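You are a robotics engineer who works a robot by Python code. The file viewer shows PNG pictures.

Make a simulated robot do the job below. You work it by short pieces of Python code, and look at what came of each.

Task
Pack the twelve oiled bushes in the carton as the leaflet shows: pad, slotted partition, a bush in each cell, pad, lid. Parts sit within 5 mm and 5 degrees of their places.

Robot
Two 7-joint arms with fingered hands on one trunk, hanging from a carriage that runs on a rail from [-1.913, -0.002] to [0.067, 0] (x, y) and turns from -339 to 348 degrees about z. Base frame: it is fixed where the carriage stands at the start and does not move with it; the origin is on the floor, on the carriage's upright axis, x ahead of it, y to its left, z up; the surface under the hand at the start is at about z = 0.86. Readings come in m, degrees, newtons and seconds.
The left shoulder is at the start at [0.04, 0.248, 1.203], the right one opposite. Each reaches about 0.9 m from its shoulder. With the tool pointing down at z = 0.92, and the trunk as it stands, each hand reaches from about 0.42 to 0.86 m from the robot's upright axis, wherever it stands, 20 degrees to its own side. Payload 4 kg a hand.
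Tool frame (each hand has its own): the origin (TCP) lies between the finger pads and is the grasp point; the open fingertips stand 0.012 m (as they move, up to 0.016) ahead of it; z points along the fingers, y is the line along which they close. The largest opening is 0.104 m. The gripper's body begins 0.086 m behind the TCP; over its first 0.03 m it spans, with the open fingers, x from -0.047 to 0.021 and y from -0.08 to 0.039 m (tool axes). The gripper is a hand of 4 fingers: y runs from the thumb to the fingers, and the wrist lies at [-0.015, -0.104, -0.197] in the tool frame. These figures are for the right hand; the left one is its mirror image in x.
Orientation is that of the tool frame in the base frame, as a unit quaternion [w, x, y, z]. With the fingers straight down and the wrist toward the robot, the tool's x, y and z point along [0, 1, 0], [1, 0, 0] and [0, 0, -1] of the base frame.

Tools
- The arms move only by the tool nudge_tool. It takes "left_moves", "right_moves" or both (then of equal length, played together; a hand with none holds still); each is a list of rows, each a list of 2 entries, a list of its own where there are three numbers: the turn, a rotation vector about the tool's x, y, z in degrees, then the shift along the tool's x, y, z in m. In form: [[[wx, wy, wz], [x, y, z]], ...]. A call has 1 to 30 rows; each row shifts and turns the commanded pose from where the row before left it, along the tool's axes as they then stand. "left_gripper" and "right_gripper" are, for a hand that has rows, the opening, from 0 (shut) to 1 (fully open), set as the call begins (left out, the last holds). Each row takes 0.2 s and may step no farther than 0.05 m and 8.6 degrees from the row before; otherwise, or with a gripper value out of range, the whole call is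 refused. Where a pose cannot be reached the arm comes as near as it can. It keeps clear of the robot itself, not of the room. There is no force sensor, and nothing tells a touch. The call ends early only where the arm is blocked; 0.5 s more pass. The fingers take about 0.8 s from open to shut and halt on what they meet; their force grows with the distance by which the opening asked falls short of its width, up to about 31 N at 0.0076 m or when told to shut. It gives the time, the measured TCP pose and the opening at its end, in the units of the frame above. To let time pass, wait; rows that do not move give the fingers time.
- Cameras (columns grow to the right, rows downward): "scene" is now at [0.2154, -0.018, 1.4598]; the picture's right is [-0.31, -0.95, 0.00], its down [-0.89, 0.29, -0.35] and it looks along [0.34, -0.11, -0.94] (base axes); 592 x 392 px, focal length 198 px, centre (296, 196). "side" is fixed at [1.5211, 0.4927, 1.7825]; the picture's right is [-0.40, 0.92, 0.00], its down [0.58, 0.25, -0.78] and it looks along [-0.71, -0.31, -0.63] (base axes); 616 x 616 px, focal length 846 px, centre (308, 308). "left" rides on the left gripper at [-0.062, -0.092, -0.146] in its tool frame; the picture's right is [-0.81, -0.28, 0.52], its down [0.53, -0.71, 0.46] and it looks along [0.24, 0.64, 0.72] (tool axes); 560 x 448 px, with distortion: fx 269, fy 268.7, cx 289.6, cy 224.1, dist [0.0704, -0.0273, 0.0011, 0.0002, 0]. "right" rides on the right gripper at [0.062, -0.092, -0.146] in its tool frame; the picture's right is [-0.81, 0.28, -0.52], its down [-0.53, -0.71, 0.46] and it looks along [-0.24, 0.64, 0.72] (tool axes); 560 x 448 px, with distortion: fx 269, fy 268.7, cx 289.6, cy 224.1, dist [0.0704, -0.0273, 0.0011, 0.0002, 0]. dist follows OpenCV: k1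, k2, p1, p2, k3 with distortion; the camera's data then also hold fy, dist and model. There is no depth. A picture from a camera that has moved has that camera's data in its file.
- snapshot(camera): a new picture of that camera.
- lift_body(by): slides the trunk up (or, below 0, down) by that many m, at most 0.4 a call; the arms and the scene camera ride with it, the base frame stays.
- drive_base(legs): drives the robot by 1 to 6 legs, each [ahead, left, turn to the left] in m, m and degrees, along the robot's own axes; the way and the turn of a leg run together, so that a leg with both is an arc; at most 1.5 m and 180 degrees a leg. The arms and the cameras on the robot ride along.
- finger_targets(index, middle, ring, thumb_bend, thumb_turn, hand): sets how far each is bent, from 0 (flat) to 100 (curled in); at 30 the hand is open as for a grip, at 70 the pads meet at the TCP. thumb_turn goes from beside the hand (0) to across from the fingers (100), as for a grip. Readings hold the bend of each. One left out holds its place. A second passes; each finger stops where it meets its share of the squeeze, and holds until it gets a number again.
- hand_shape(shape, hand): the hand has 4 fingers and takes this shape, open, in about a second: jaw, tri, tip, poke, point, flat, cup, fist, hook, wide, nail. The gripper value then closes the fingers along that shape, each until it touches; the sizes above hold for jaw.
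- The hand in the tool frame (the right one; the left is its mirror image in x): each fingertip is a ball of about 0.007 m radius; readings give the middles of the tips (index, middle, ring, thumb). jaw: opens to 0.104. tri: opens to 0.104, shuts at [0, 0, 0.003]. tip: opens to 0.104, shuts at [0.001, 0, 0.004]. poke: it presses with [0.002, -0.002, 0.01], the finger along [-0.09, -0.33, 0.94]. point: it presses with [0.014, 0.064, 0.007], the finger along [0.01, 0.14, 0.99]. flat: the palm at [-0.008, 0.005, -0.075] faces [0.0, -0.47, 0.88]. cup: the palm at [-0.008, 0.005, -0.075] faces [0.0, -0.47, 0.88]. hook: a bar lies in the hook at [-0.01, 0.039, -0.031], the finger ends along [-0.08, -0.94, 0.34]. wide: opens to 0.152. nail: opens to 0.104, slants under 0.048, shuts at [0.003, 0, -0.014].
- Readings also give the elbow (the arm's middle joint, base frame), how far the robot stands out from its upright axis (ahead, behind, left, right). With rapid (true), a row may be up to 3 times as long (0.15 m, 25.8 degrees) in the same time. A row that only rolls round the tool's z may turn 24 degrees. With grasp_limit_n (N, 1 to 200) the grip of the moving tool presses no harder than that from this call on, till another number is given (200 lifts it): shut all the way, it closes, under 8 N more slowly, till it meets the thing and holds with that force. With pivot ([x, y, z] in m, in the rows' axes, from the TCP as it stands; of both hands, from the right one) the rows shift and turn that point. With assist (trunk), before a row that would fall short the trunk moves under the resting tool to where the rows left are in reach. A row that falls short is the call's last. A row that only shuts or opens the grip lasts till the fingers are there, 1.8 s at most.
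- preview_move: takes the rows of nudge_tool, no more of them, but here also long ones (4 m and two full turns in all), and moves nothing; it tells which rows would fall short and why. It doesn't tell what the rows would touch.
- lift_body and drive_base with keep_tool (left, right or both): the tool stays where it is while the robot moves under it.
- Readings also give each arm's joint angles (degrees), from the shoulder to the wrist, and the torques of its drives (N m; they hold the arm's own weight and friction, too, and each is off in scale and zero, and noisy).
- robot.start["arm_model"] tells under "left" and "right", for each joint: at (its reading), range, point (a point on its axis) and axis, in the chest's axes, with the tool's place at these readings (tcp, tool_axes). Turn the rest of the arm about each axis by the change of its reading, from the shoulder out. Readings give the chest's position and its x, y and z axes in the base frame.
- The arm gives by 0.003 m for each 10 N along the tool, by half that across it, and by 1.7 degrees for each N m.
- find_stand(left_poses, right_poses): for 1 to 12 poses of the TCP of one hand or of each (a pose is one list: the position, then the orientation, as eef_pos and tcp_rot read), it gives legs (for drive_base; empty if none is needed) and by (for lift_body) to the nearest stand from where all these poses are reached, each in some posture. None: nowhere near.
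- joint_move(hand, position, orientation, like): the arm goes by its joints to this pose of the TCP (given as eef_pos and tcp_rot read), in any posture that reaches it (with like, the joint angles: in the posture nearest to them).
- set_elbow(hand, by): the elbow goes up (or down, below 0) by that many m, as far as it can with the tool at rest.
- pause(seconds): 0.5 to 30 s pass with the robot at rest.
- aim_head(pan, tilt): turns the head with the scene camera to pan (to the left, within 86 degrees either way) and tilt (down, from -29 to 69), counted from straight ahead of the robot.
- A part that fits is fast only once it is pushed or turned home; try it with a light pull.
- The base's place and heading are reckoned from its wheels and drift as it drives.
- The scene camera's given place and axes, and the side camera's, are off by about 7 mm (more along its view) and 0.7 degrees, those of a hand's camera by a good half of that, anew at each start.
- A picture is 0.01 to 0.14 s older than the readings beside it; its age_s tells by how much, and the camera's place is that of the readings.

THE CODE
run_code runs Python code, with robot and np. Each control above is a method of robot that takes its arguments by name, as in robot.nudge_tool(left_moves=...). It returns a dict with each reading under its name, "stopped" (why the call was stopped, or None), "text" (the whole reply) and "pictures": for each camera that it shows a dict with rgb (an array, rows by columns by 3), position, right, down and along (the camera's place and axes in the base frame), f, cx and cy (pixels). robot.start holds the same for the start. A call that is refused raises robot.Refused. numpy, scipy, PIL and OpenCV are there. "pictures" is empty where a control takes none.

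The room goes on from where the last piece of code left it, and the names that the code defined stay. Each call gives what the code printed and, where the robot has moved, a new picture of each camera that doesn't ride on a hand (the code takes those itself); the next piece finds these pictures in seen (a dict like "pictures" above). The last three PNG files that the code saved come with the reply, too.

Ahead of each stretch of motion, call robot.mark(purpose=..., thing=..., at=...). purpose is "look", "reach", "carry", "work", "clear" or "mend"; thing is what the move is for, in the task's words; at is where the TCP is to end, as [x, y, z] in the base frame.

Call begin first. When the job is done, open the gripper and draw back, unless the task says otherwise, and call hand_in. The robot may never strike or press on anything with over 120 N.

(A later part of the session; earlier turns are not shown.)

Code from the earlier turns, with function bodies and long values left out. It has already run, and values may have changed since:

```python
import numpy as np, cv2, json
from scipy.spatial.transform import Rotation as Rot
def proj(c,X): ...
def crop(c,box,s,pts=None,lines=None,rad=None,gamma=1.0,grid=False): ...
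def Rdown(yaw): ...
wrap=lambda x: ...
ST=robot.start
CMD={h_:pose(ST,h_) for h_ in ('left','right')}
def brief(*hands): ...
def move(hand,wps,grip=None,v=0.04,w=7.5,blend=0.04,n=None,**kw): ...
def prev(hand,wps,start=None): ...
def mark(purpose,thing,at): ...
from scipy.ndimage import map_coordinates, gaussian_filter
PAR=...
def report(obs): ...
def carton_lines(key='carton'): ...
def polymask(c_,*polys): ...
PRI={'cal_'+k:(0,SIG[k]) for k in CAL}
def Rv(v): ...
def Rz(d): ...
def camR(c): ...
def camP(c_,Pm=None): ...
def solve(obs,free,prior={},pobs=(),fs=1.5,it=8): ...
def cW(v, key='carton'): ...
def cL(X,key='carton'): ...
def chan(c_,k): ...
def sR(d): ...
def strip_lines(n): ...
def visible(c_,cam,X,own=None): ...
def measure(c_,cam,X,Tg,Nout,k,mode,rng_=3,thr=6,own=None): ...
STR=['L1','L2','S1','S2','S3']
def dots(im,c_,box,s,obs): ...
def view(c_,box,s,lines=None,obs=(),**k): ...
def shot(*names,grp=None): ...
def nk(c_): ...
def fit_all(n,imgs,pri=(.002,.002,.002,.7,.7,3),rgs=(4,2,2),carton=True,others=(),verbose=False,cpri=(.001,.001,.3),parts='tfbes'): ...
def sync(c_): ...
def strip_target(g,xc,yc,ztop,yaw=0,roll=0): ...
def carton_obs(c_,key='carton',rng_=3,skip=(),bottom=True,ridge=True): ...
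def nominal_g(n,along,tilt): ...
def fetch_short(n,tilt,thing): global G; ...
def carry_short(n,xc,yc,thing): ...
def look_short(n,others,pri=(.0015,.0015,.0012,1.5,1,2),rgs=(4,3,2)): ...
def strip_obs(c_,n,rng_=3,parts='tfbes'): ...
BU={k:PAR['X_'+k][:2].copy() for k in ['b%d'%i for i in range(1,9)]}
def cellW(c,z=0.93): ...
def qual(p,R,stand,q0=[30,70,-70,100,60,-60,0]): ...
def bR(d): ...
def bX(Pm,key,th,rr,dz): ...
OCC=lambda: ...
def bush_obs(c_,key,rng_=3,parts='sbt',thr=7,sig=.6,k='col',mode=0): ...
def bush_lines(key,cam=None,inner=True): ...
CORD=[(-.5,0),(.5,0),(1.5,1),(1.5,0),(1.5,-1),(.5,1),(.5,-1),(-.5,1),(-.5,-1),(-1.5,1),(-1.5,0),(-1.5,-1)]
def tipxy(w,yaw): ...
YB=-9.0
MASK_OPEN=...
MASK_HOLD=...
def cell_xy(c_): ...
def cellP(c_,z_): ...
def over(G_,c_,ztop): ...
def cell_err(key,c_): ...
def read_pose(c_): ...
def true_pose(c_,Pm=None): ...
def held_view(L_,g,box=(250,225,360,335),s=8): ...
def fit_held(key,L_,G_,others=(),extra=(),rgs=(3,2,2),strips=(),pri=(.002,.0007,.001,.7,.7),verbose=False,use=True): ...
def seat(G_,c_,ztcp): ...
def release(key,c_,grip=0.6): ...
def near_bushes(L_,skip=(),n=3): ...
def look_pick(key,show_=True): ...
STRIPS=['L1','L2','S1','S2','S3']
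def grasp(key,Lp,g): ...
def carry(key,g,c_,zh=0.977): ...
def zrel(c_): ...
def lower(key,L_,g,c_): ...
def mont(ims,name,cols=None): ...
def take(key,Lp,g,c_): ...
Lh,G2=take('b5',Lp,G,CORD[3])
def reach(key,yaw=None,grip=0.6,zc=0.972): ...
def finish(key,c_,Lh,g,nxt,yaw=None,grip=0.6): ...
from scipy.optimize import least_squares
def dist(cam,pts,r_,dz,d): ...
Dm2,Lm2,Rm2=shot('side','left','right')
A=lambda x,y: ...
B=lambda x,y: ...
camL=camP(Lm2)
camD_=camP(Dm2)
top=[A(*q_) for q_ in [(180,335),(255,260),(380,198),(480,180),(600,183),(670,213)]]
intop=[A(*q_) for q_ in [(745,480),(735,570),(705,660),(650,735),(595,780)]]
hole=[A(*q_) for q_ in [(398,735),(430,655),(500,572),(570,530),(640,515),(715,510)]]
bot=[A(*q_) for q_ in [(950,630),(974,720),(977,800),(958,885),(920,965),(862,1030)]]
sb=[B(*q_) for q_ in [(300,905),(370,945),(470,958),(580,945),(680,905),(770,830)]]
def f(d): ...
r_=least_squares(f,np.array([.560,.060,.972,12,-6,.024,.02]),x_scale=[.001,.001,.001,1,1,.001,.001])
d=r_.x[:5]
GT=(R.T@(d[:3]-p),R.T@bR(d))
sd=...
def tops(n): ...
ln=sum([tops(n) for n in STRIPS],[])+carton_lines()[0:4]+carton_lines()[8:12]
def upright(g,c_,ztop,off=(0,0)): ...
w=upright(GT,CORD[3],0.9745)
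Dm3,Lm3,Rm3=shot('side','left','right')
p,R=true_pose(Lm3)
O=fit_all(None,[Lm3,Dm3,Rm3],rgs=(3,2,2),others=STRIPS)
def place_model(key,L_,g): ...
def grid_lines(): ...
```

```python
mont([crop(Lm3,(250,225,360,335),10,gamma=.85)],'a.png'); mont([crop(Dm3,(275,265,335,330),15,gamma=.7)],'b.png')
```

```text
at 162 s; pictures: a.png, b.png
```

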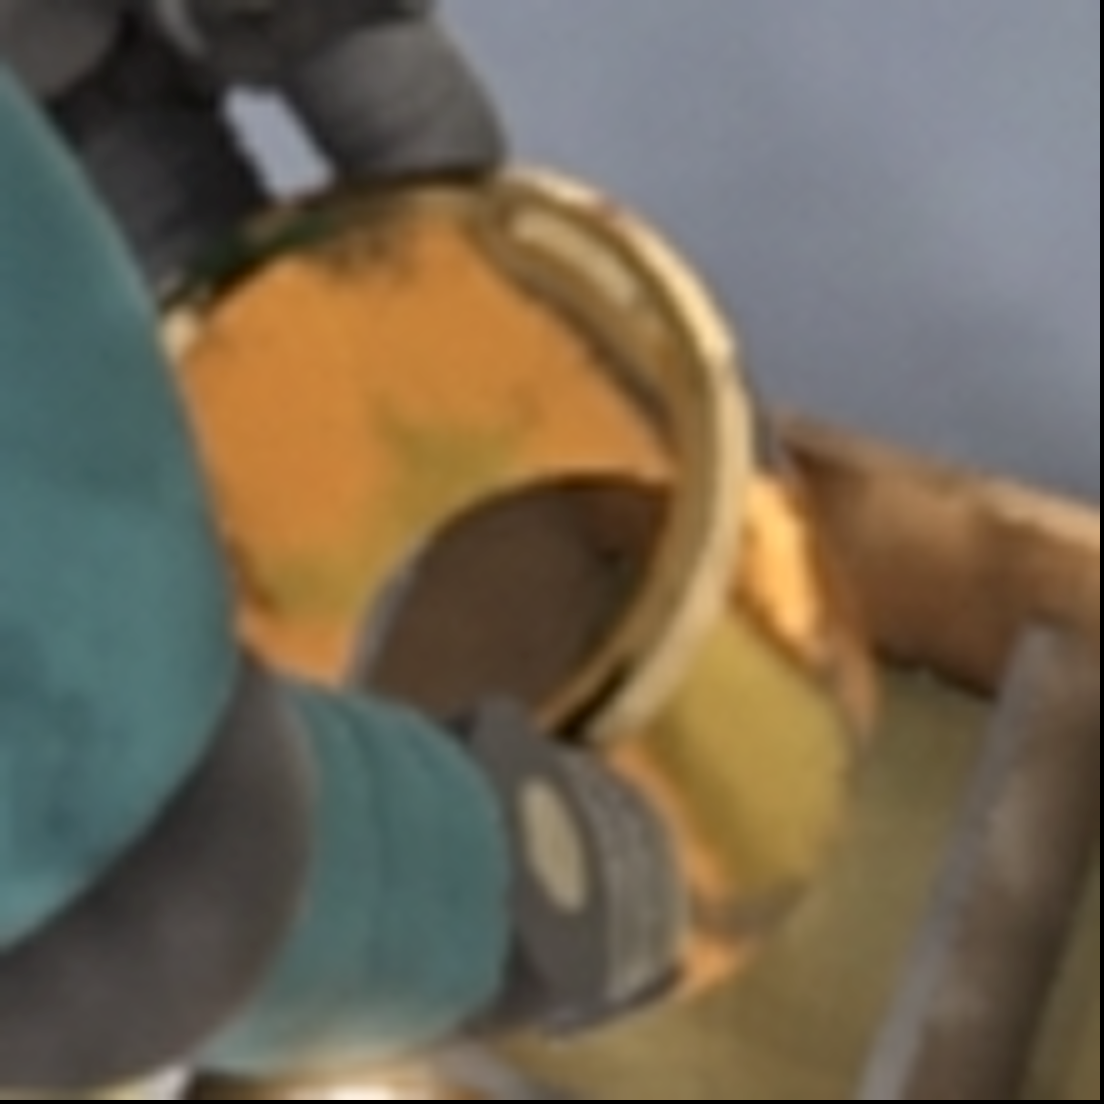

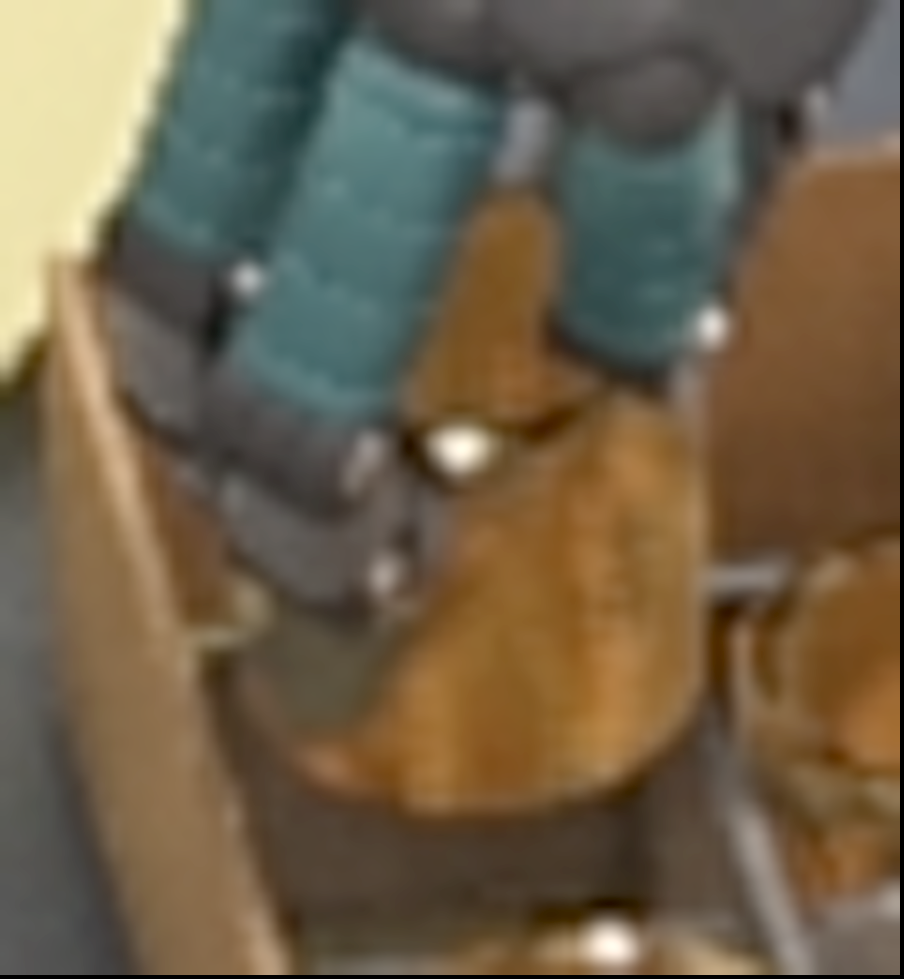

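```python
A=lambda x,y:(250+(x+.5)/10-.5,225+(y+.5)/10-.5)
B=lambda x,y:(275+(x+.5)/15-.5,265+(y+.5)/15-.5)
camL=camP(Lm3); camD_=camP(Dm3)
top=[A(*q_) for q_ in [(200,265),(275,205),(340,180),(520,165),(600,195),(670,250)]]
intop=[A(*q_) for q_ in [(677,470),(662,545),(630,615),(580,680),(540,715)]]
hole=[A(*q_) for q_ in [(350,660),(385,580),(440,525),(510,485),(590,470),(660,485)]]
bot=[A(*q_) for q_ in [(877,680),(868,745),(845,815),(808,885),(752,955),(700,990)]]
sb=[B(*q_) for q_ in [(250,725),(310,780),(400,810),(480,815),(570,800),(650,760),(697,700)]]
def f(d): return np.r_[dist(camL,top,d[5],0.0003,d),dist(camL,intop,d[6],0.0003,d),dist(camL,hole,d[6],.0486,d),dist(camL,bot,d[5],.0486,d),dist(camD_,sb,d[5],.0486,d),(d[5]-.0244)/.0005,(d[6]-.0204)/.001]
r_=least_squares(f,np.r_[PAR['b5'],.024,.02]+[0,0,0,.1,.1,0,0],x_scale=[.001,.001,.001,1,1,.001,.001]); d=r_.x[:5]; print(r_.x,np.round(r_.fun,1))
PAR['b5']=d; cell_err('b5',CORD[3]); p,R=true_pose(Lm3); GT=(R.T@(d[:3]-p),R.T@bR(d)); print('in hand',GT[0],GT[1][:,2])
```

```text
[ 0.5631  0.0615  0.9755  1.7353 -0.6037  0.0245  0.0201] [ 0.9  0.2  0.4  0.3  0.3  0.3  0.2  0.3  0.3  0.   0.1  0.   0.3  0.1  0.2  0.3  0.2  0.7  0.   0.5  0.4  0.3  0.4  0.   0.1  0.2  0.1  0.   0.2  0.5  0.3
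 -0.3]
top off mm [0.3 0. ] bottom off [-0.6  1.3] z 0.9755
in hand [-0.0007 -0.0025 -0.0022] [-0.2262 -0.057  -0.9724]
at 162 s; pictures: none, as the robot has not moved
```

```python
sync(Lm3); w1=upright(GT,CORD[3],0.972); w2=upright(GT,CORD[3],0.9635)
move('left',[w1,w2],v=0.004,w=2.0,blend=0.002); brief('left')
Dm4,Lm4,Rm4=shot('side','left','right'); polymask(Lm4,MASK_HOLD); place_model('b5',Lm4,GT)
O=fit_all(None,[Lm4,Dm4,Rm4],rgs=(2,2),others=STRIPS); place_model('b5',Lm4,GT); cell_err('b5',CORD[3])
mont([view(Lm4,(230,200,420,380),6,grid_lines()+bush_lines('b5'),gamma=.75)],'a.png'); mont([view(Dm4,(270,260,350,350),10,bush_lines('b5')+grid_lines(),gamma=.7)],'b.png')
```

```text
t 163.7 base [-0.1505, -0.0022, -29.0] chest [-0.1495, -0.0002, 1.5244] out [0.65, 0.094, 0.55, 0.318]
left [0.5644 0.0619 0.9612] err mm [-0.8  0.5  0.1] deg [-0.04  0.08  0.01] w 0.0341 q [40.0, 49.6, -71.8, 64.4, 45.7, -25.2, 58.8] el [0.2539, 0.3205, 1.3523]
   tips [[-0.0092, 0.0248, 0.0043], [0.0105, 0.0252, 0.003], [0.0263, -0.0039, -0.0664], [-0.0006, -0.0309, 0.0023]] [56.0, 57.0, 100.0, 55.0, 100.0]
carton [  0.5126   0.1306 -54.1885] [array([ 0.3,  0.3,  0. ,  0.8, -0.7, -0.2])]
L1 in carton mm [  0.6  28.1 911.2] yaw 0.41 pitch -0.02 roll -0.91 sd [1.22 1.63 0.4  0.45 0.15 1.  ]
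L2 in carton mm [  0.6 -29.1 911.2] yaw 0.72 pitch -0.04 roll 0.36 sd [1.22 1.62 0.41 0.22 0.14 0.35]
S1 in carton mm [  0.   -0.5 910.6] yaw 90.18 pitch -0.03 roll -0.02 sd [1.63 1.2  0.49 0.21 0.15 0.37]
S2 in carton mm [ 56.7   0.3 911. ] yaw 91.03 pitch 0.17 roll -0.91 sd [1.61 1.21 0.49 0.25 0.15 1.  ]
S3 in carton mm [-56.8  -2.2 911.7] yaw 89.93 pitch 0.22 roll 0.31 sd [1.64 1.2  0.5  0.31 0.15 0.64]
top off mm [ 0.4 -0.7] bottom off [ 0.3 -0.8] z 0.9638
at 164 s; pictures: scene, side, a.png, b.png
```

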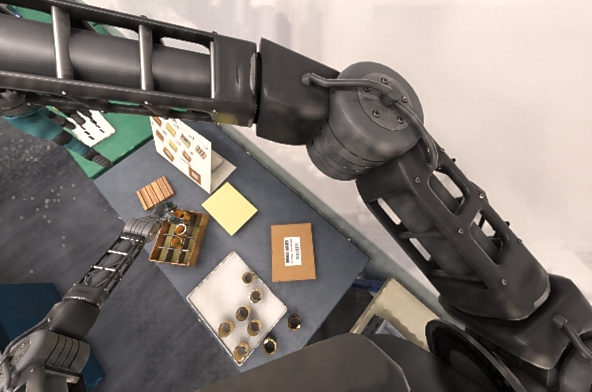

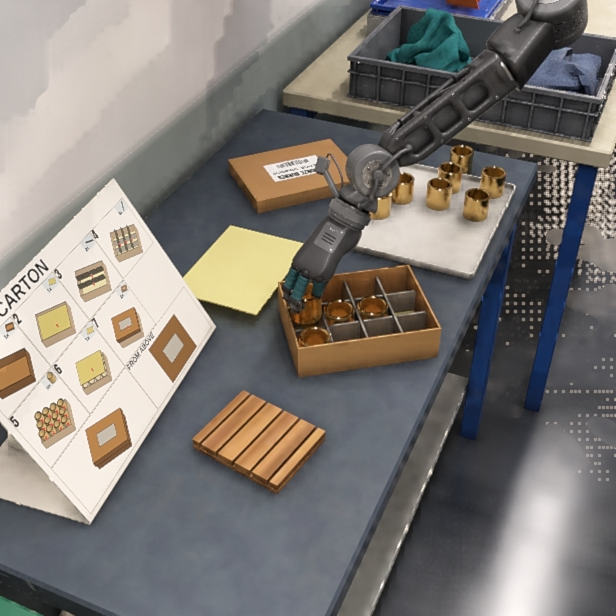

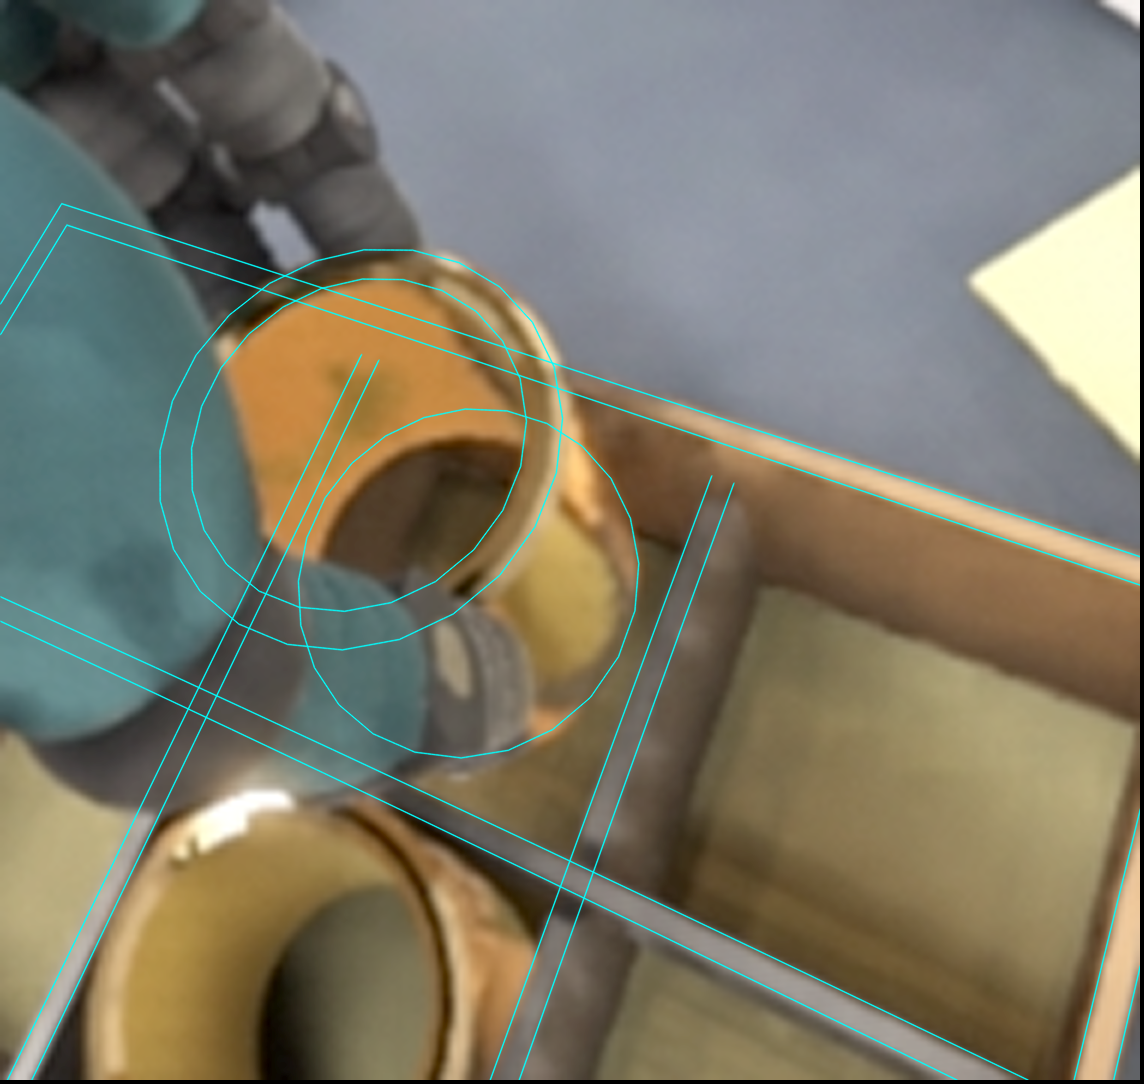

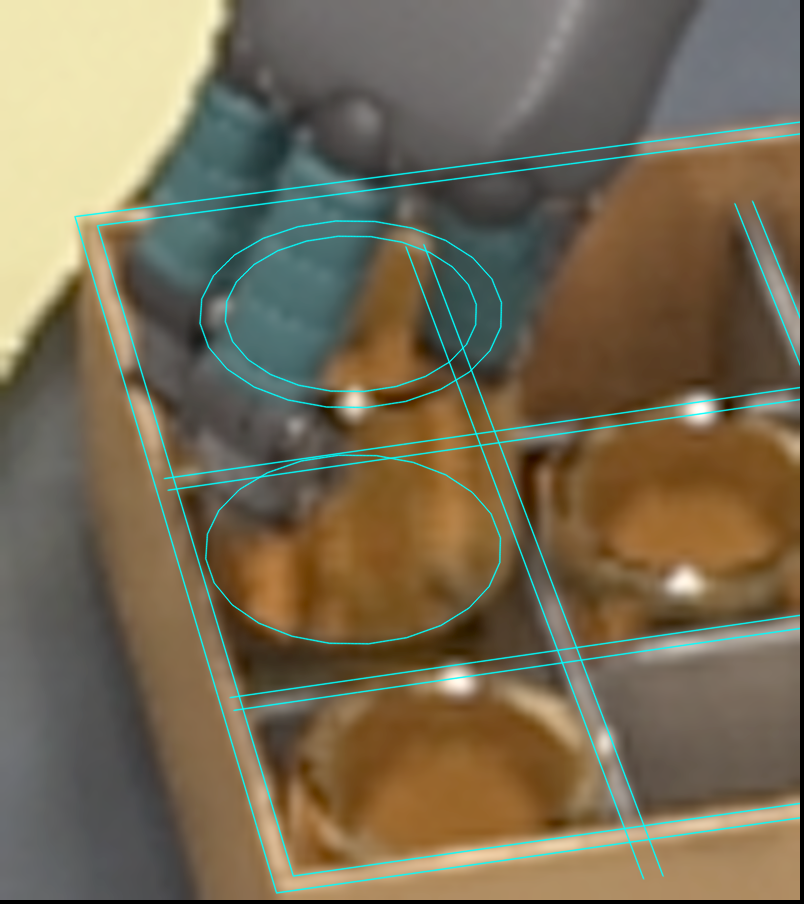

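```python
sync(Lm4); p,R=CMD['left']
move('left',[(p+[0,0,-0.0265],R)],v=0.006); brief('left'); print(ST['left_joint torques'])
Dm5,Lm5=shot('side','left'); polymask(Lm5,MASK_HOLD); place_model('b5',Lm5,GT)
O=fit_all(None,[Lm5,Dm5],rgs=(2,2),others=STRIPS); place_model('b5',Lm5,GT); cell_err('b5',CORD[3])
mont([view(Lm5,(230,200,420,380),4,grid_lines()+bush_lines('b5'),gamma=.75),view(Dm5,(270,260,350,350),8,bush_lines('b5')+grid_lines(),gamma=.7)],'b.png')
```

```text
t 165.2 base [-0.1505, -0.0022, -29.0] chest [-0.1494, -0.0002, 1.5244] out [0.649, 0.094, 0.535, 0.318]
left [0.5639 0.0616 0.933 ] err mm [-0.9  0.9 -1.8] deg [ 0.12 -0.04 -0.01] w 0.0341 q [39.1, 46.0, -72.4, 58.2, 46.9, -21.9, 56.6] el [0.2528, 0.3029, 1.34]
   tips [[-0.0092, 0.0248, 0.0043], [0.0105, 0.0252, 0.003], [0.0263, -0.0039, -0.0664], [-0.0006, -0.0309, 0.0023]] [56.0, 57.0, 100.0, 55.0, 100.0]
[15.27, 8.09, 7.19, 1.53, -0.02, 0.73, 0.1]
carton [  0.5126   0.1308 -54.2431] [array([ 0.1, -0.3,  0.3, -0.3, -0.5, -0.1])]
L1 in carton mm [  0.7  28.  911.3] yaw 0.55 pitch -0.03 roll -0.88 sd [1.22 1.63 0.39 0.45 0.15 0.99]
L2 in carton mm [  0.7 -29.2 911.3] yaw 0.63 pitch -0.02 roll 0.46 sd [1.22 1.62 0.41 0.2  0.14 0.33]
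S1 in carton mm [  0.   -0.6 910.6] yaw 90.17 pitch -0.03 roll 0.18 sd [1.63 1.2  0.5  0.22 0.15 0.36]
S2 in carton mm [ 56.8   0.3 911. ] yaw 90.86 pitch 0.17 roll -0.91 sd [1.61 1.21 0.49 0.25 0.15 1.  ]
S3 in carton mm [-56.7  -2.4 911.7] yaw 90.07 pitch 0.21 roll 0.42 sd [1.68 1.31 0.5  0.73 0.15 0.68]
top off mm [-0.4 -0.8] bottom off [-0.5 -0.9] z 0.9374
at 165 s; pictures: scene, side, b.png
```

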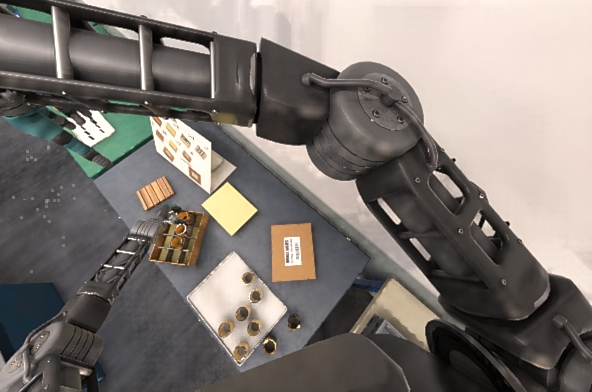

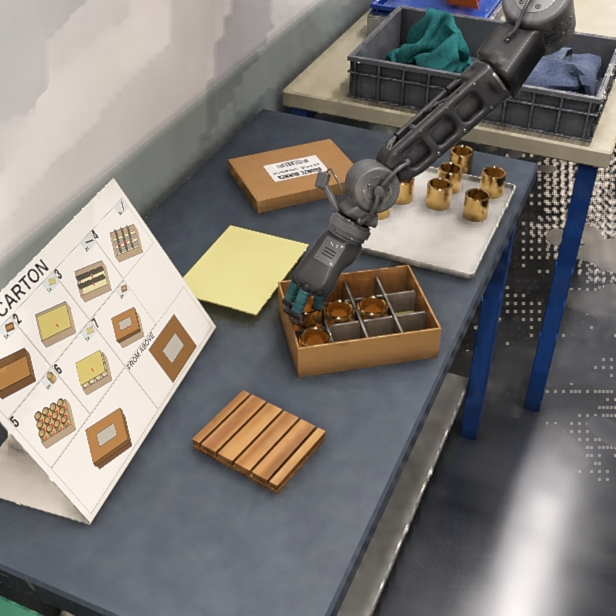

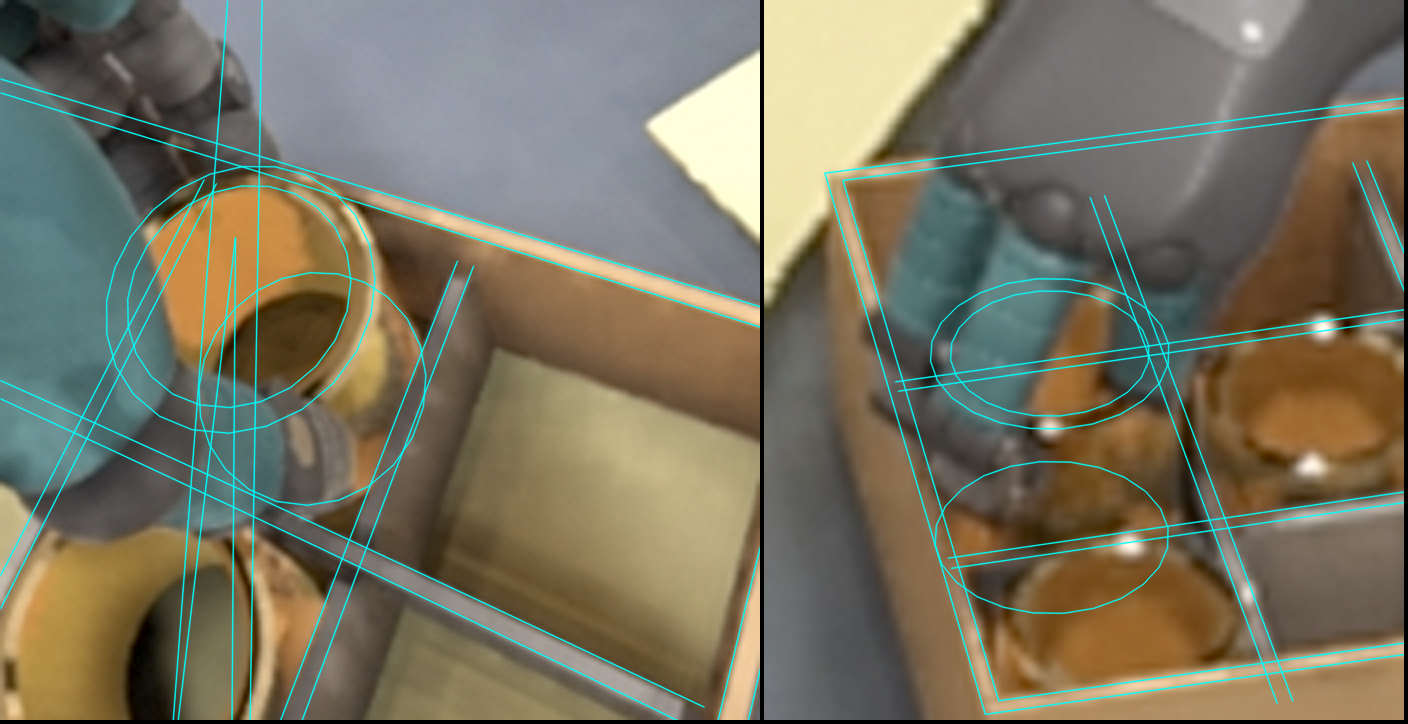

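```python
sync(Lm5)
release('b5',CORD[3],0.5); La=shot('left')
reach('b4',grip=0.57); print('q',ST['left_joint angles'],'el',ST['left_elbow'],'chest',ST['chest position'])
Lp,G,im2=look_pick('b4'); mont([crop(La,(230,190,420,380),4),im2],'a.png')
def look_grid(show_=True,rgs=(3,2,2)):
    D_,R_,S_=shot('side','right','scene')
    pr=dict(PRI); free=[nk(R_),'carton']; pr['carton']=(PAR['carton'].copy(),np.array((.001,.001,.3)))
    for m in STRIPS: pr['s'+m]=(PAR['s'+m].copy(),np.array((.002,.002,.0002,2,.05,.2))); free.append('s'+m)
    for rg in rgs:
        O=[]
        for c_ in (D_,R_):
            for m in STRIPS: O+=strip_obs(c_,m,rg,'t')
            O+=carton_obs(c_,rng_=2)
        solve(O,free,pr)
    print('carton',PAR['carton'],' '.join('%s(%.1f,%.1f,%.1f)'%(m,*(cL(PAR['s'+m][:3])[:2]*1000),wrap(PAR['s'+m][3]-PAR['carton'][2])) for m in STRIPS))
    if show_: mont([view(D_,(272,258,447,378),5,None,O,gamma=.75),view(R_,(25,245,180,355),5,None,O,gamma=.7)],'c.png')
    return D_,R_
Dg,Rg=look_grid()
```

```text
q [2.7, 45.5, -76.8, 109.6, -25.6, -74.0, 109.3] el [0.1268, 0.374, 1.2756] chest [-0.1493, -0.0002, 1.5246]
b4 [0.1581 0.0389 0.9149] in hand mm [ 0.  -0.7 -6.3] cam [ 0.2 -0.  -0.4 -0.2 -0.9 -0.8] seen ['b4', 'b6']
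carton [  0.5126   0.1305 -54.2432] L1(0.5,27.7,-0.2) L2(0.6,-29.2,-0.9) S1(-0.0,-0.4,90.2) S2(56.3,0.4,90.8) S3(-57.1,-2.2,90.0)
at 170 s; pictures: scene, side, a.png, c.png
```

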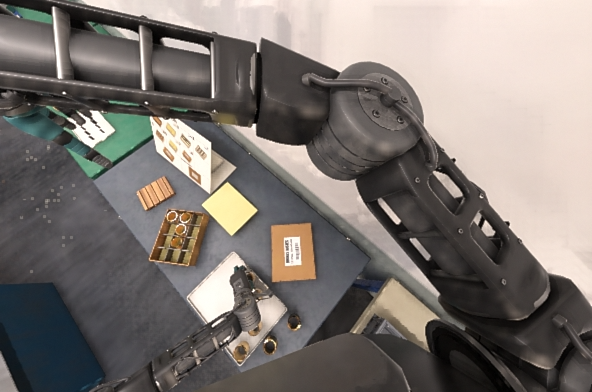

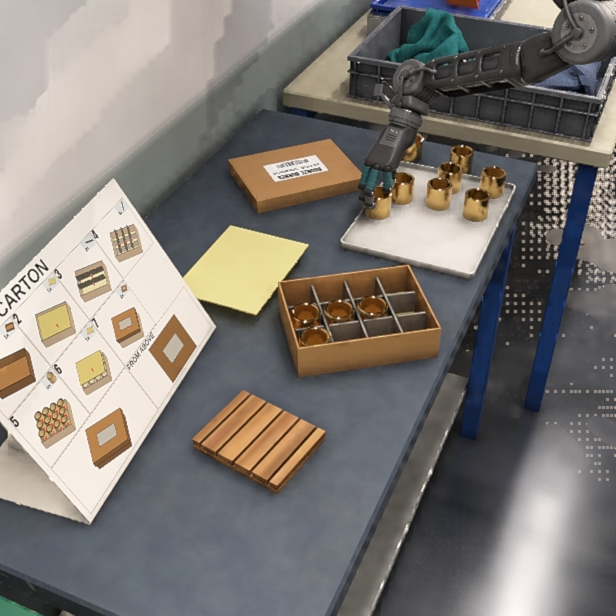

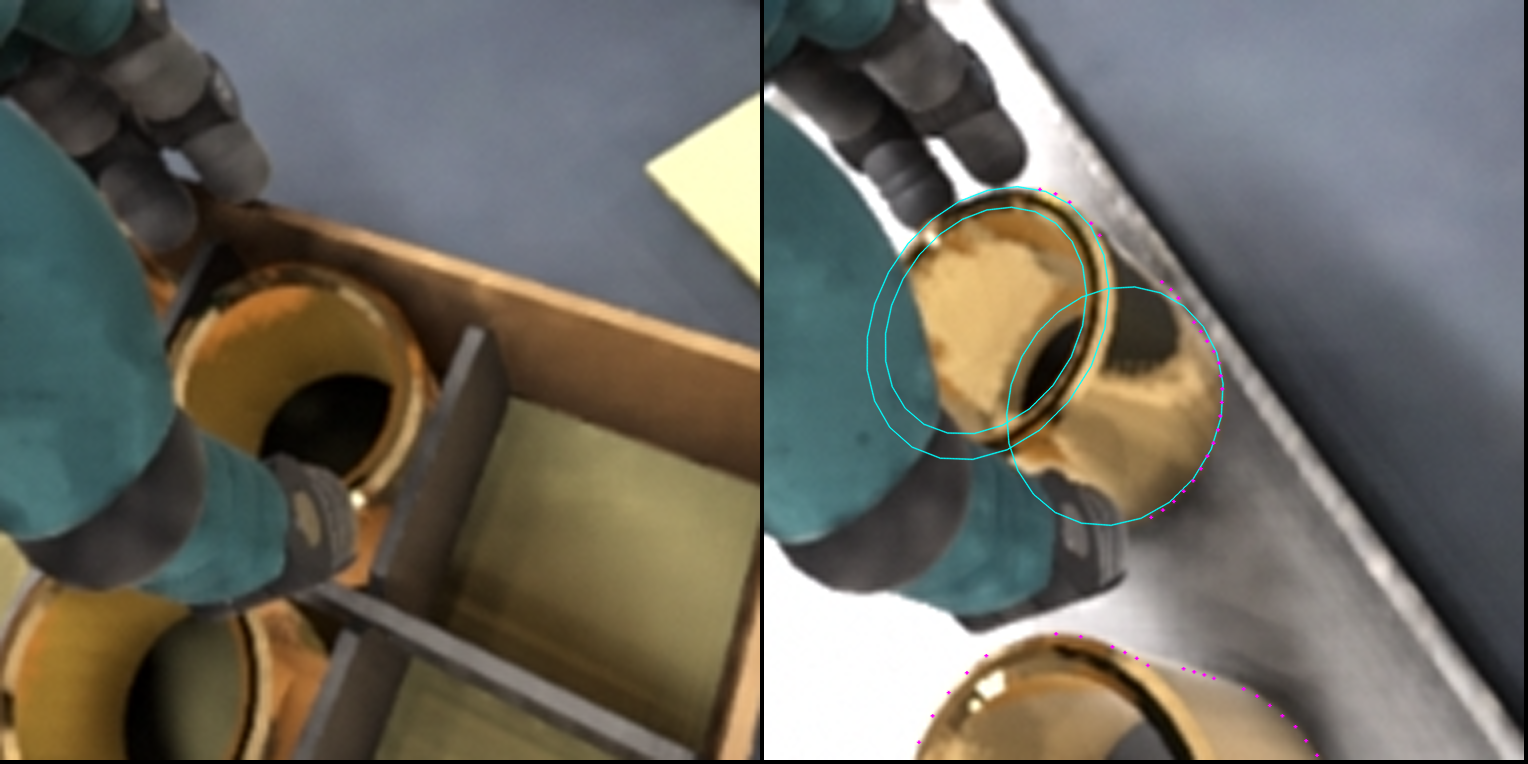

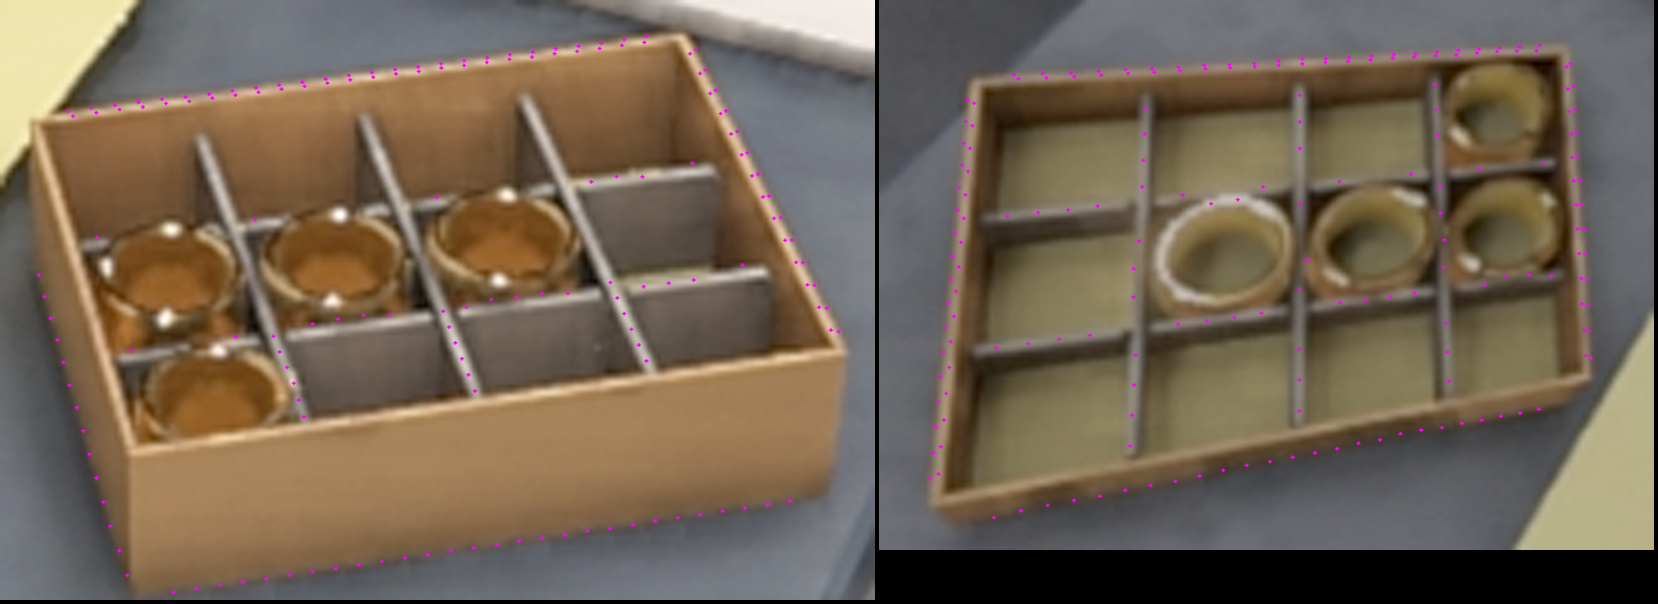

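```python
NOM={'L1':(1,.0285),'L2':(1,-.0285),'S1':(0,0.),'S2':(0,.057),'S3':(0,-.057)}
def strip_scan(c_,n,plot=False):
    ax,v0=NOM[n]; cam=camP(c_); segs=[(-.110,-.061),(-.053,-.004),(.004,.053),(.061,.110)] if ax==1 else [(-.080,-.032),(-.025,.025),(.032,.080)]
    offs=np.arange(-9,9.01,.25)*1e-3; out=[]; Hh,W=c_['rgb'].shape[:2]; Bc=chan(c_,'b')
    for s0,s1 in segs:
        us=np.arange(s0,s1,.002); U,V=np.meshgrid(us,v0+offs,indexing='ij'); xy=np.c_[U.ravel(),V.ravel()] if ax==1 else np.c_[V.ravel(),U.ravel()]
        X=np.c_[xy,np.zeros(len(xy))]@Rz(PAR['carton'][2]).T+np.r_[PAR['carton'][:2],0.9109]
        Y=(X-cam['position'])@camR(cam).T; uv=proj(cam,X); ok=(Y[:,2]>.03)&(np.hypot(Y[:,0],Y[:,1])<1.6*Y[:,2])&(uv[:,0]>2)&(uv[:,0]<W-3)&(uv[:,1]>2)&(uv[:,1]<Hh-3)
        if 'mask' in c_: ii=np.clip(np.round(uv).astype(int),0,[W-1,Hh-1]); ok&=~c_['mask'][ii[:,1],ii[:,0]]
        ok=ok.reshape(U.shape)[:,12:-12].all(1); mid=X.reshape(U.shape+(3,))[:,len(offs)//2]
        occ=[o_ for o_ in OCC() if o_[0] not in STR and o_[0] not in ['s'+m for m in STR]]
        sv=globals()['OCC']; globals()['OCC']=lambda:[(o_[0],'cyl',o_[2],.0235,o_[4],o_[5]-.001) if o_[1]=='cyl' else o_ for o_ in occ]
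        try: ok&=visible(c_,cam,mid+[0,0,.0005])
        finally: globals()['OCC']=sv
        if ok.sum()<4: continue
        I=map_coordinates(Bc,[uv[:,1],uv[:,0]],order=1,mode='nearest').reshape(U.shape)[ok]; pf=np.median(I,0)
        sc=np.array([pf[i-4:i+5].mean()-.5*(pf[i-12:i-7].mean()+pf[i+8:i+13].mean())-.35*abs(pf[i-12:i-7].mean()-pf[i+8:i+13].mean()) for i in range(12,len(offs)-12)])
        j=sc.argmax(); out.append((us[ok].mean(),v0+offs[12+j],sc[j],ok.sum()))
    return out
def fit_grid(imgs,verbose=True):
    for n in STRIPS:
        ax,v0=NOM[n]; rows_=[]; txt=''
        for c_ in imgs:
            for u_,v_,s_,m_ in strip_scan(c_,n):
                txt+=' %s[%.0f:%.1f s%.0f n%d]'%(c_['name'][0],u_*1000,(v_-v0)*1000,s_,m_)
                if s_>6: rows_.append((u_,v_,min(1,s_/20)*min(1,m_/12)*{'left':1,'right':.35,'side':.35}[c_['name']]))
        d=PAR['s'+n]; l=cL(d[:3]); sl=np.radians(wrap(d[3]-PAR['carton'][2]-(0 if ax==1 else 90)))*(1 if ax==1 else -1); x=np.array([l[ax]-sl*l[1-ax],sl]); x0=x.copy()
        if rows_:
            r_=np.array(rows_); Am=np.c_[np.ones(len(r_)),r_[:,0]]; w=r_[:,2]/.0003**2; P0=np.diag([1/.002**2,1/.03**2])
            for it in range(6):
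                ww=w/(1+((Am@x-r_[:,1])/.0008)**2) if it else w
                x=np.linalg.solve((Am.T*ww)@Am+P0,(Am.T*ww)@r_[:,1]+P0@x0)
        ctr=[0,x[0],d[2]] if ax==1 else [x[0],0,d[2]]; PAR['s'+n]=np.r_[cW(ctr)[:2],0.9109,PAR['carton'][2]+(np.degrees(x[1]) if ax==1 else 90-np.degrees(x[1])),0,0]
        if verbose: print(n,'off %.1f slope %.1f deg |'%((x[0]-v0)*1000,np.degrees(x[1])),txt)
polymask(La,MASK_OPEN); O=carton_obs(La,rng_=3); solve(O,[nk(La)],dict(PRI)); O=carton_obs(La,rng_=2); solve(O,[nk(La)],dict(PRI))
fit_grid([La,Dg,Rg])
print(np.round(cell_xy(CORD[4])*1000,1), true_pose(Lp)[0], ST['left_eef_pos'], CMD['left'][0])
def grid_lines():
    out=[]
    for A_,B_ in sum([tops(n) for n in STRIPS],[])+carton_lines()[0:4]+carton_lines()[8:12]:
        Pp=np.linspace(A_,B_,5); out+=list(zip(Pp[:-1],Pp[1:]))
    return out
mont([view(La,(230,200,520,448),4,grid_lines(),gamma=.75)],'a.png')
```

```text
L1 off -0.3 slope -0.2 deg |  l[-17:-0.5 s36 n13] l[19:-0.5 s43 n16] s[-86:0.3 s29 n25] s[-29:0.8 s38 n25] s[28:0.5 s35 n25] s[86:-0.3 s38 n15] r[-86:0.3 s14 n25] r[-29:-6.0 s26 n25] r[28:0.5 s6 n25] r[85:-0.8 s15 n25]
L2 off -0.6 slope -1.5 deg |  l[26:-1.5 s33 n23] l[92:-3.0 s21 n18] s[-86:1.8 s33 n25] s[-27:0.5 s30 n12] s[29:-0.5 s35 n13] s[86:-1.3 s18 n15] r[-86:1.5 s13 n25] r[-29:-0.3 s22 n25] r[28:-1.0 s20 n25] r[85:-1.0 s4 n25]
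S1 off -0.0 slope -0.1 deg |  l[0:0.0 s84 n24] l[55:0.0 s128 n24] s[-57:0.2 s62 n24] s[-1:0.0 s49 n25] s[51:0.0 s69 n20] r[-57:-0.2 s23 n24] r[-1:-0.2 s9 n25] r[55:-0.8 s23 n24]
S2 off -0.6 slope -0.7 deg |  l[-58:0.0 s70 n23] s[-57:0.3 s64 n24] s[-1:-0.5 s51 n25] s[51:-1.3 s43 n20] r[-57:0.0 s20 n24] r[-1:-0.5 s12 n25] r[55:-1.3 s20 n24]
S3 off -0.1 slope -0.3 deg |  s[-57:0.5 s64 n24] s[-1:0.0 s60 n25] s[51:-0.3 s61 n20] r[-57:-0.3 s21 n24] r[-1:-2.3 s5 n25] r[55:-0.8 s21 n24]
[ 85.5 -58.4] [0.1588 0.0387 0.9086] [0.1581, 0.0379, 0.908] [0.1581 0.0396 0.9121]
at 170 s; pictures: a.png
```

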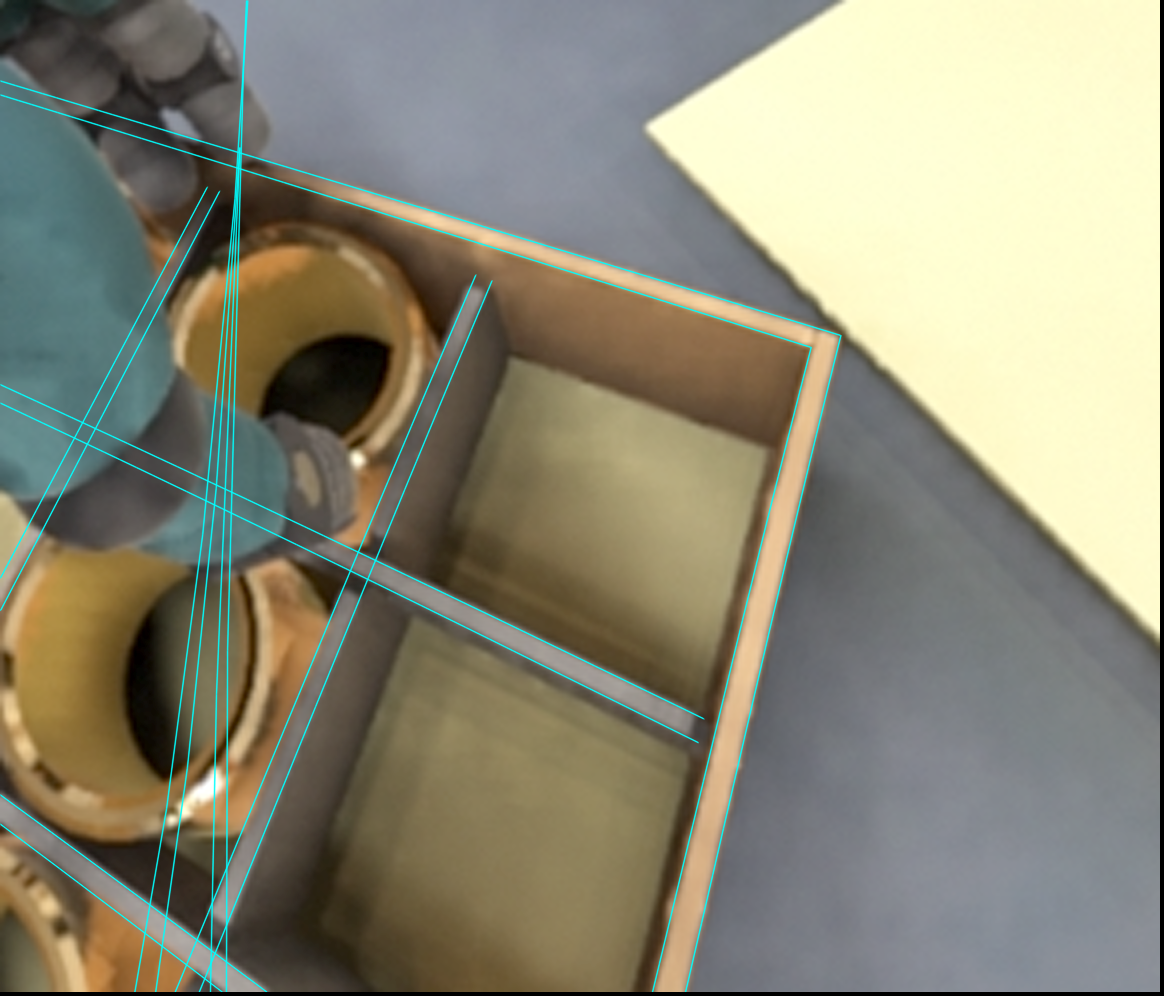

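```python
def cell_box(c_):
    y0=c_[1]*.057; x0=c_[0]*.057
    def sx(n,y): d=PAR['s'+n]; l=cL(d[:3]); return l[0]-(y-l[1])*np.tan(np.radians(wrap(d[3]-PAR['carton'][2])-90))
    def sy(n,x): d=PAR['s'+n]; l=cL(d[:3]); return l[1]+(x-l[0])*np.tan(np.radians(wrap(d[3]-PAR['carton'][2])))
    X=[-0.1125-.0015,sx('S3',y0),sx('S1',y0),sx('S2',y0),0.1125+.0015]; Y=[-0.084-.0015,sy('L2',x0),sy('L1',x0),0.084+.0015]
    i=int(c_[0]+1.5); j=int(c_[1]+1); return np.array([[X[i]+.0015,Y[j]+.0015],[X[i+1]-.0015,Y[j+1]-.0015]])
def gaps(key,c_):
    d=PAR[key]; bot=cL(d[:3]+bR(d)@[0,0,-PAR['bdim'][2]]); bx=cell_box(c_)
    print('gaps mm  -x %.1f +x %.1f  -y %.1f +y %.1f  bottom z %.4f'%((bot[0]-.025-bx[0,0])*1e3,(bx[1,0]-bot[0]-.025)*1e3,(bot[1]-.025-bx[0,1])*1e3,(bx[1,1]-bot[1]-.025)*1e3,bot[2]-.0007))
PAR['bdim']=np.array([.0243,.0202,.0486])
def held_edges(c_,key,rng_=2,thr=8):
    # rim of the bore's lower end and of its near upper end, seen through the bush
    cam=camP(c_); d=PAR[key]; R=bR(d); out=[]; th=np.linspace(0,2*np.pi,90,endpoint=False); C=R.T@(cam['position']-d[:3]); H_=PAR['bdim'][2]; ri=PAR['bdim'][1]
    for tag,dz in (('hole',1.),('lip',0.)):
        Pl=np.c_[ri*np.cos(th),ri*np.sin(th),np.full(len(th),-dz*H_)]; zo=-(1-dz)*H_; t=(zo-C[2])/(Pl[:,2]-C[2]); Q=C+(Pl-C)*t[:,None]; k_=np.hypot(Q[:,0],Q[:,1])<ri-.0015
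        if k_.sum()<2: continue
        t_=th[k_]; X=bX(PAR,key,t_,1,dz); ok,q_,n,dv=measure(c_,cam,X,np.c_[-np.sin(t_),np.cos(t_),0*t_]@R.T,-np.c_[np.cos(t_),np.sin(t_),0*t_]@R.T,'r',1,rng_,thr,key)
        if ok.sum()>=2: out.append(dict(c=c_,f=lambda Pm,t_=t_[ok],dz=dz:bX(Pm,key,t_,1,dz),uv=q_[ok],n=n[ok],sig=.6*max(1,np.sqrt(ok.sum()/6)),d=dv[ok],tag=key+' '+tag))
    return out
def fit_held(key,L_,G_,others=(),extra=(),rgs=(3,2,2),strips=(),pri=(.002,.0007,.001,.7,.7),verbose=False,use=True):
    p,R=read_pose(L_); PAR[key]=np.r_[p+R@G_[0],np.degrees(Rot.from_matrix(R@G_[1]).as_rotvec()[:2])]
    pr=dict(PRI); g0=G_[0].copy(); t0=PAR[key][3:].copy()
    def hp_(Pm):
        p1,R1=true_pose(L_,Pm)
        return np.r_[(R1.T@(Pm[key][:3]-p1)-g0)/np.array(pri[:3]),(Pm[key][3:]-t0)/np.array(pri[3:])]
    pr['hp_']=hp_; free=[key,nk(L_)]
    for rg in rgs:
        O=bush_obs(L_,key,rg,thr=6,parts='bt')+held_edges(L_,key,rg) if use else []
        for m in others: O+=bush_obs(L_,m,rg,thr=6)
        O+=carton_obs(L_,rng_=rg)
        sd=solve(O,free,pr)
    p,R=true_pose(L_); d=PAR[key]; g=(R.T@(d[:3]-p),R.T@bR(d))
    print(key,'top',np.round(d[:3],4),'tilt',np.round(d[3:],2),'in hand mm',np.round(g[0]*1000,1),'axis',np.round(np.degrees(g[1][:2,2]),2),'cam',np.round(PAR[nk(L_)]*1000,1))
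    if verbose: report(O)
    return g,O
def dotview(L_,key,O=(),box=(250,225,360,335),s=6):
    cam=camP(L_); im=crop(cam,box,s,gamma=.85); th=np.linspace(0,2*np.pi,49)[:-1]
    for rr,dz in ((0,0.),(0,1.),(1,0.),(1,1.)):
        for uv in proj(cam,bX(PAR,key,th,rr,dz)): cv2.circle(im,(int(((uv[0]-box[0]+.5)*s-.5)*16),int(((uv[1]-box[1]+.5)*s-.5)*16)),22,(0,255,255),-1,cv2.LINE_AA,4)
    return dots(im,L_,box,s,[o_ for o_ in O if o_['tag'].startswith(key+' ')])
def grid_lines(L_=None):
    out=[]
    for A_,B_ in sum([tops(n) for n in STRIPS],[])+carton_lines()[0:4]+carton_lines()[8:12]:
        Pp=np.linspace(A_,B_,9); out+=list(zip(Pp[:-1],Pp[1:]))
    if L_ is not None:
        cam=camP(L_); f_=lambda X:(lambda Y:Y[2]>0 and np.hypot(Y[0],Y[1])<1.5*Y[2])(camR(cam)@(X-cam['position'])); out=[l for l in out if f_(l[0]) and f_(l[1])]
    return out
def seat(G_,c_,ztcp,xy=None):
    R=Rdown(YB); bot=G_[0]+G_[1]@np.array([0,0,-0.045]); p=cW(np.r_[cell_xy(c_) if xy is None else xy,0])-R@bot; p[2]=ztcp; return p,R
def carry(key,g,c_,xy=None):
    hv=seat(g,c_,0.9775+g[0][2],xy); p0,R0_=CMD['left']
    mark('carry','oiled bush',seat(g,c_,zrel(c_))[0])
    move('left',[(np.r_[p0[:2],1.0],R0_),(np.r_[hv[0][:2],1.0],hv[1]),hv],v=[0.025,0.042,0.015],blend=0.028)
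    return look_held(key,g,c_)
def look_held(key,g,c_,name='b.png',grid=True):
    L_=shot('left'); polymask(L_,MASK_HOLD)
    g2,O=fit_held(key,L_,g,pri=(.0007,.0005,.0008,1.,1.))
    if grid: fit_grid([L_],verbose=False)
    gaps(key,c_); print('w',ST['left_gripper_width'],'q',ST['left_joint angles'],'tq',ST['left_joint torques'],'chest',ST['chest position'])
    mont([dotview(L_,key,O,s=7),view(L_,(220,170,480,430),3,grid_lines(L_),gamma=.75)],name)
    return L_,g2
Lg,G1=grasp('b4',Lp,G)
c_=CORD[4]; bx=cell_box(c_); print(bx)
xy1=np.array([cell_xy(c_)[0],bx[0,1]+.025+.002])
Lh,G2=carry('b4',G1,c_,xy1)
```

```text
b4 top [0.1575 0.0393 0.9134] tilt [ 0.68 -1.68] in hand mm [ 0.8 -1.2 -4.5] axis [-1.32 -1.44] cam [ 0.6 -0.3  0.2 -0.6  0.8 -0.4]
[[ 0.0586 -0.084 ]
 [ 0.1125 -0.0327]]
b4 top [0.5142 0.0262 0.9786] tilt [ 1.03 -2.55] in hand mm [ 1.3 -1.7 -3.4] axis [-1.23 -2.18] cam [ 0.   0.6 -0.1  0.3  0.2  0.9]
gaps mm  -x 2.4 +x 1.3  -y 1.6 +y -0.6  bottom z 0.9294
w 0.0356 q [32.2, 46.9, -62.7, 80.5, 16.3, -48.9, 73.4] tq [13.76, 7.38, 8.03, 3.63, -0.59, 0.15, 0.08] chest [-0.1495, -0.0003, 1.5245]
at 175 s; pictures: scene, side, b.png
```

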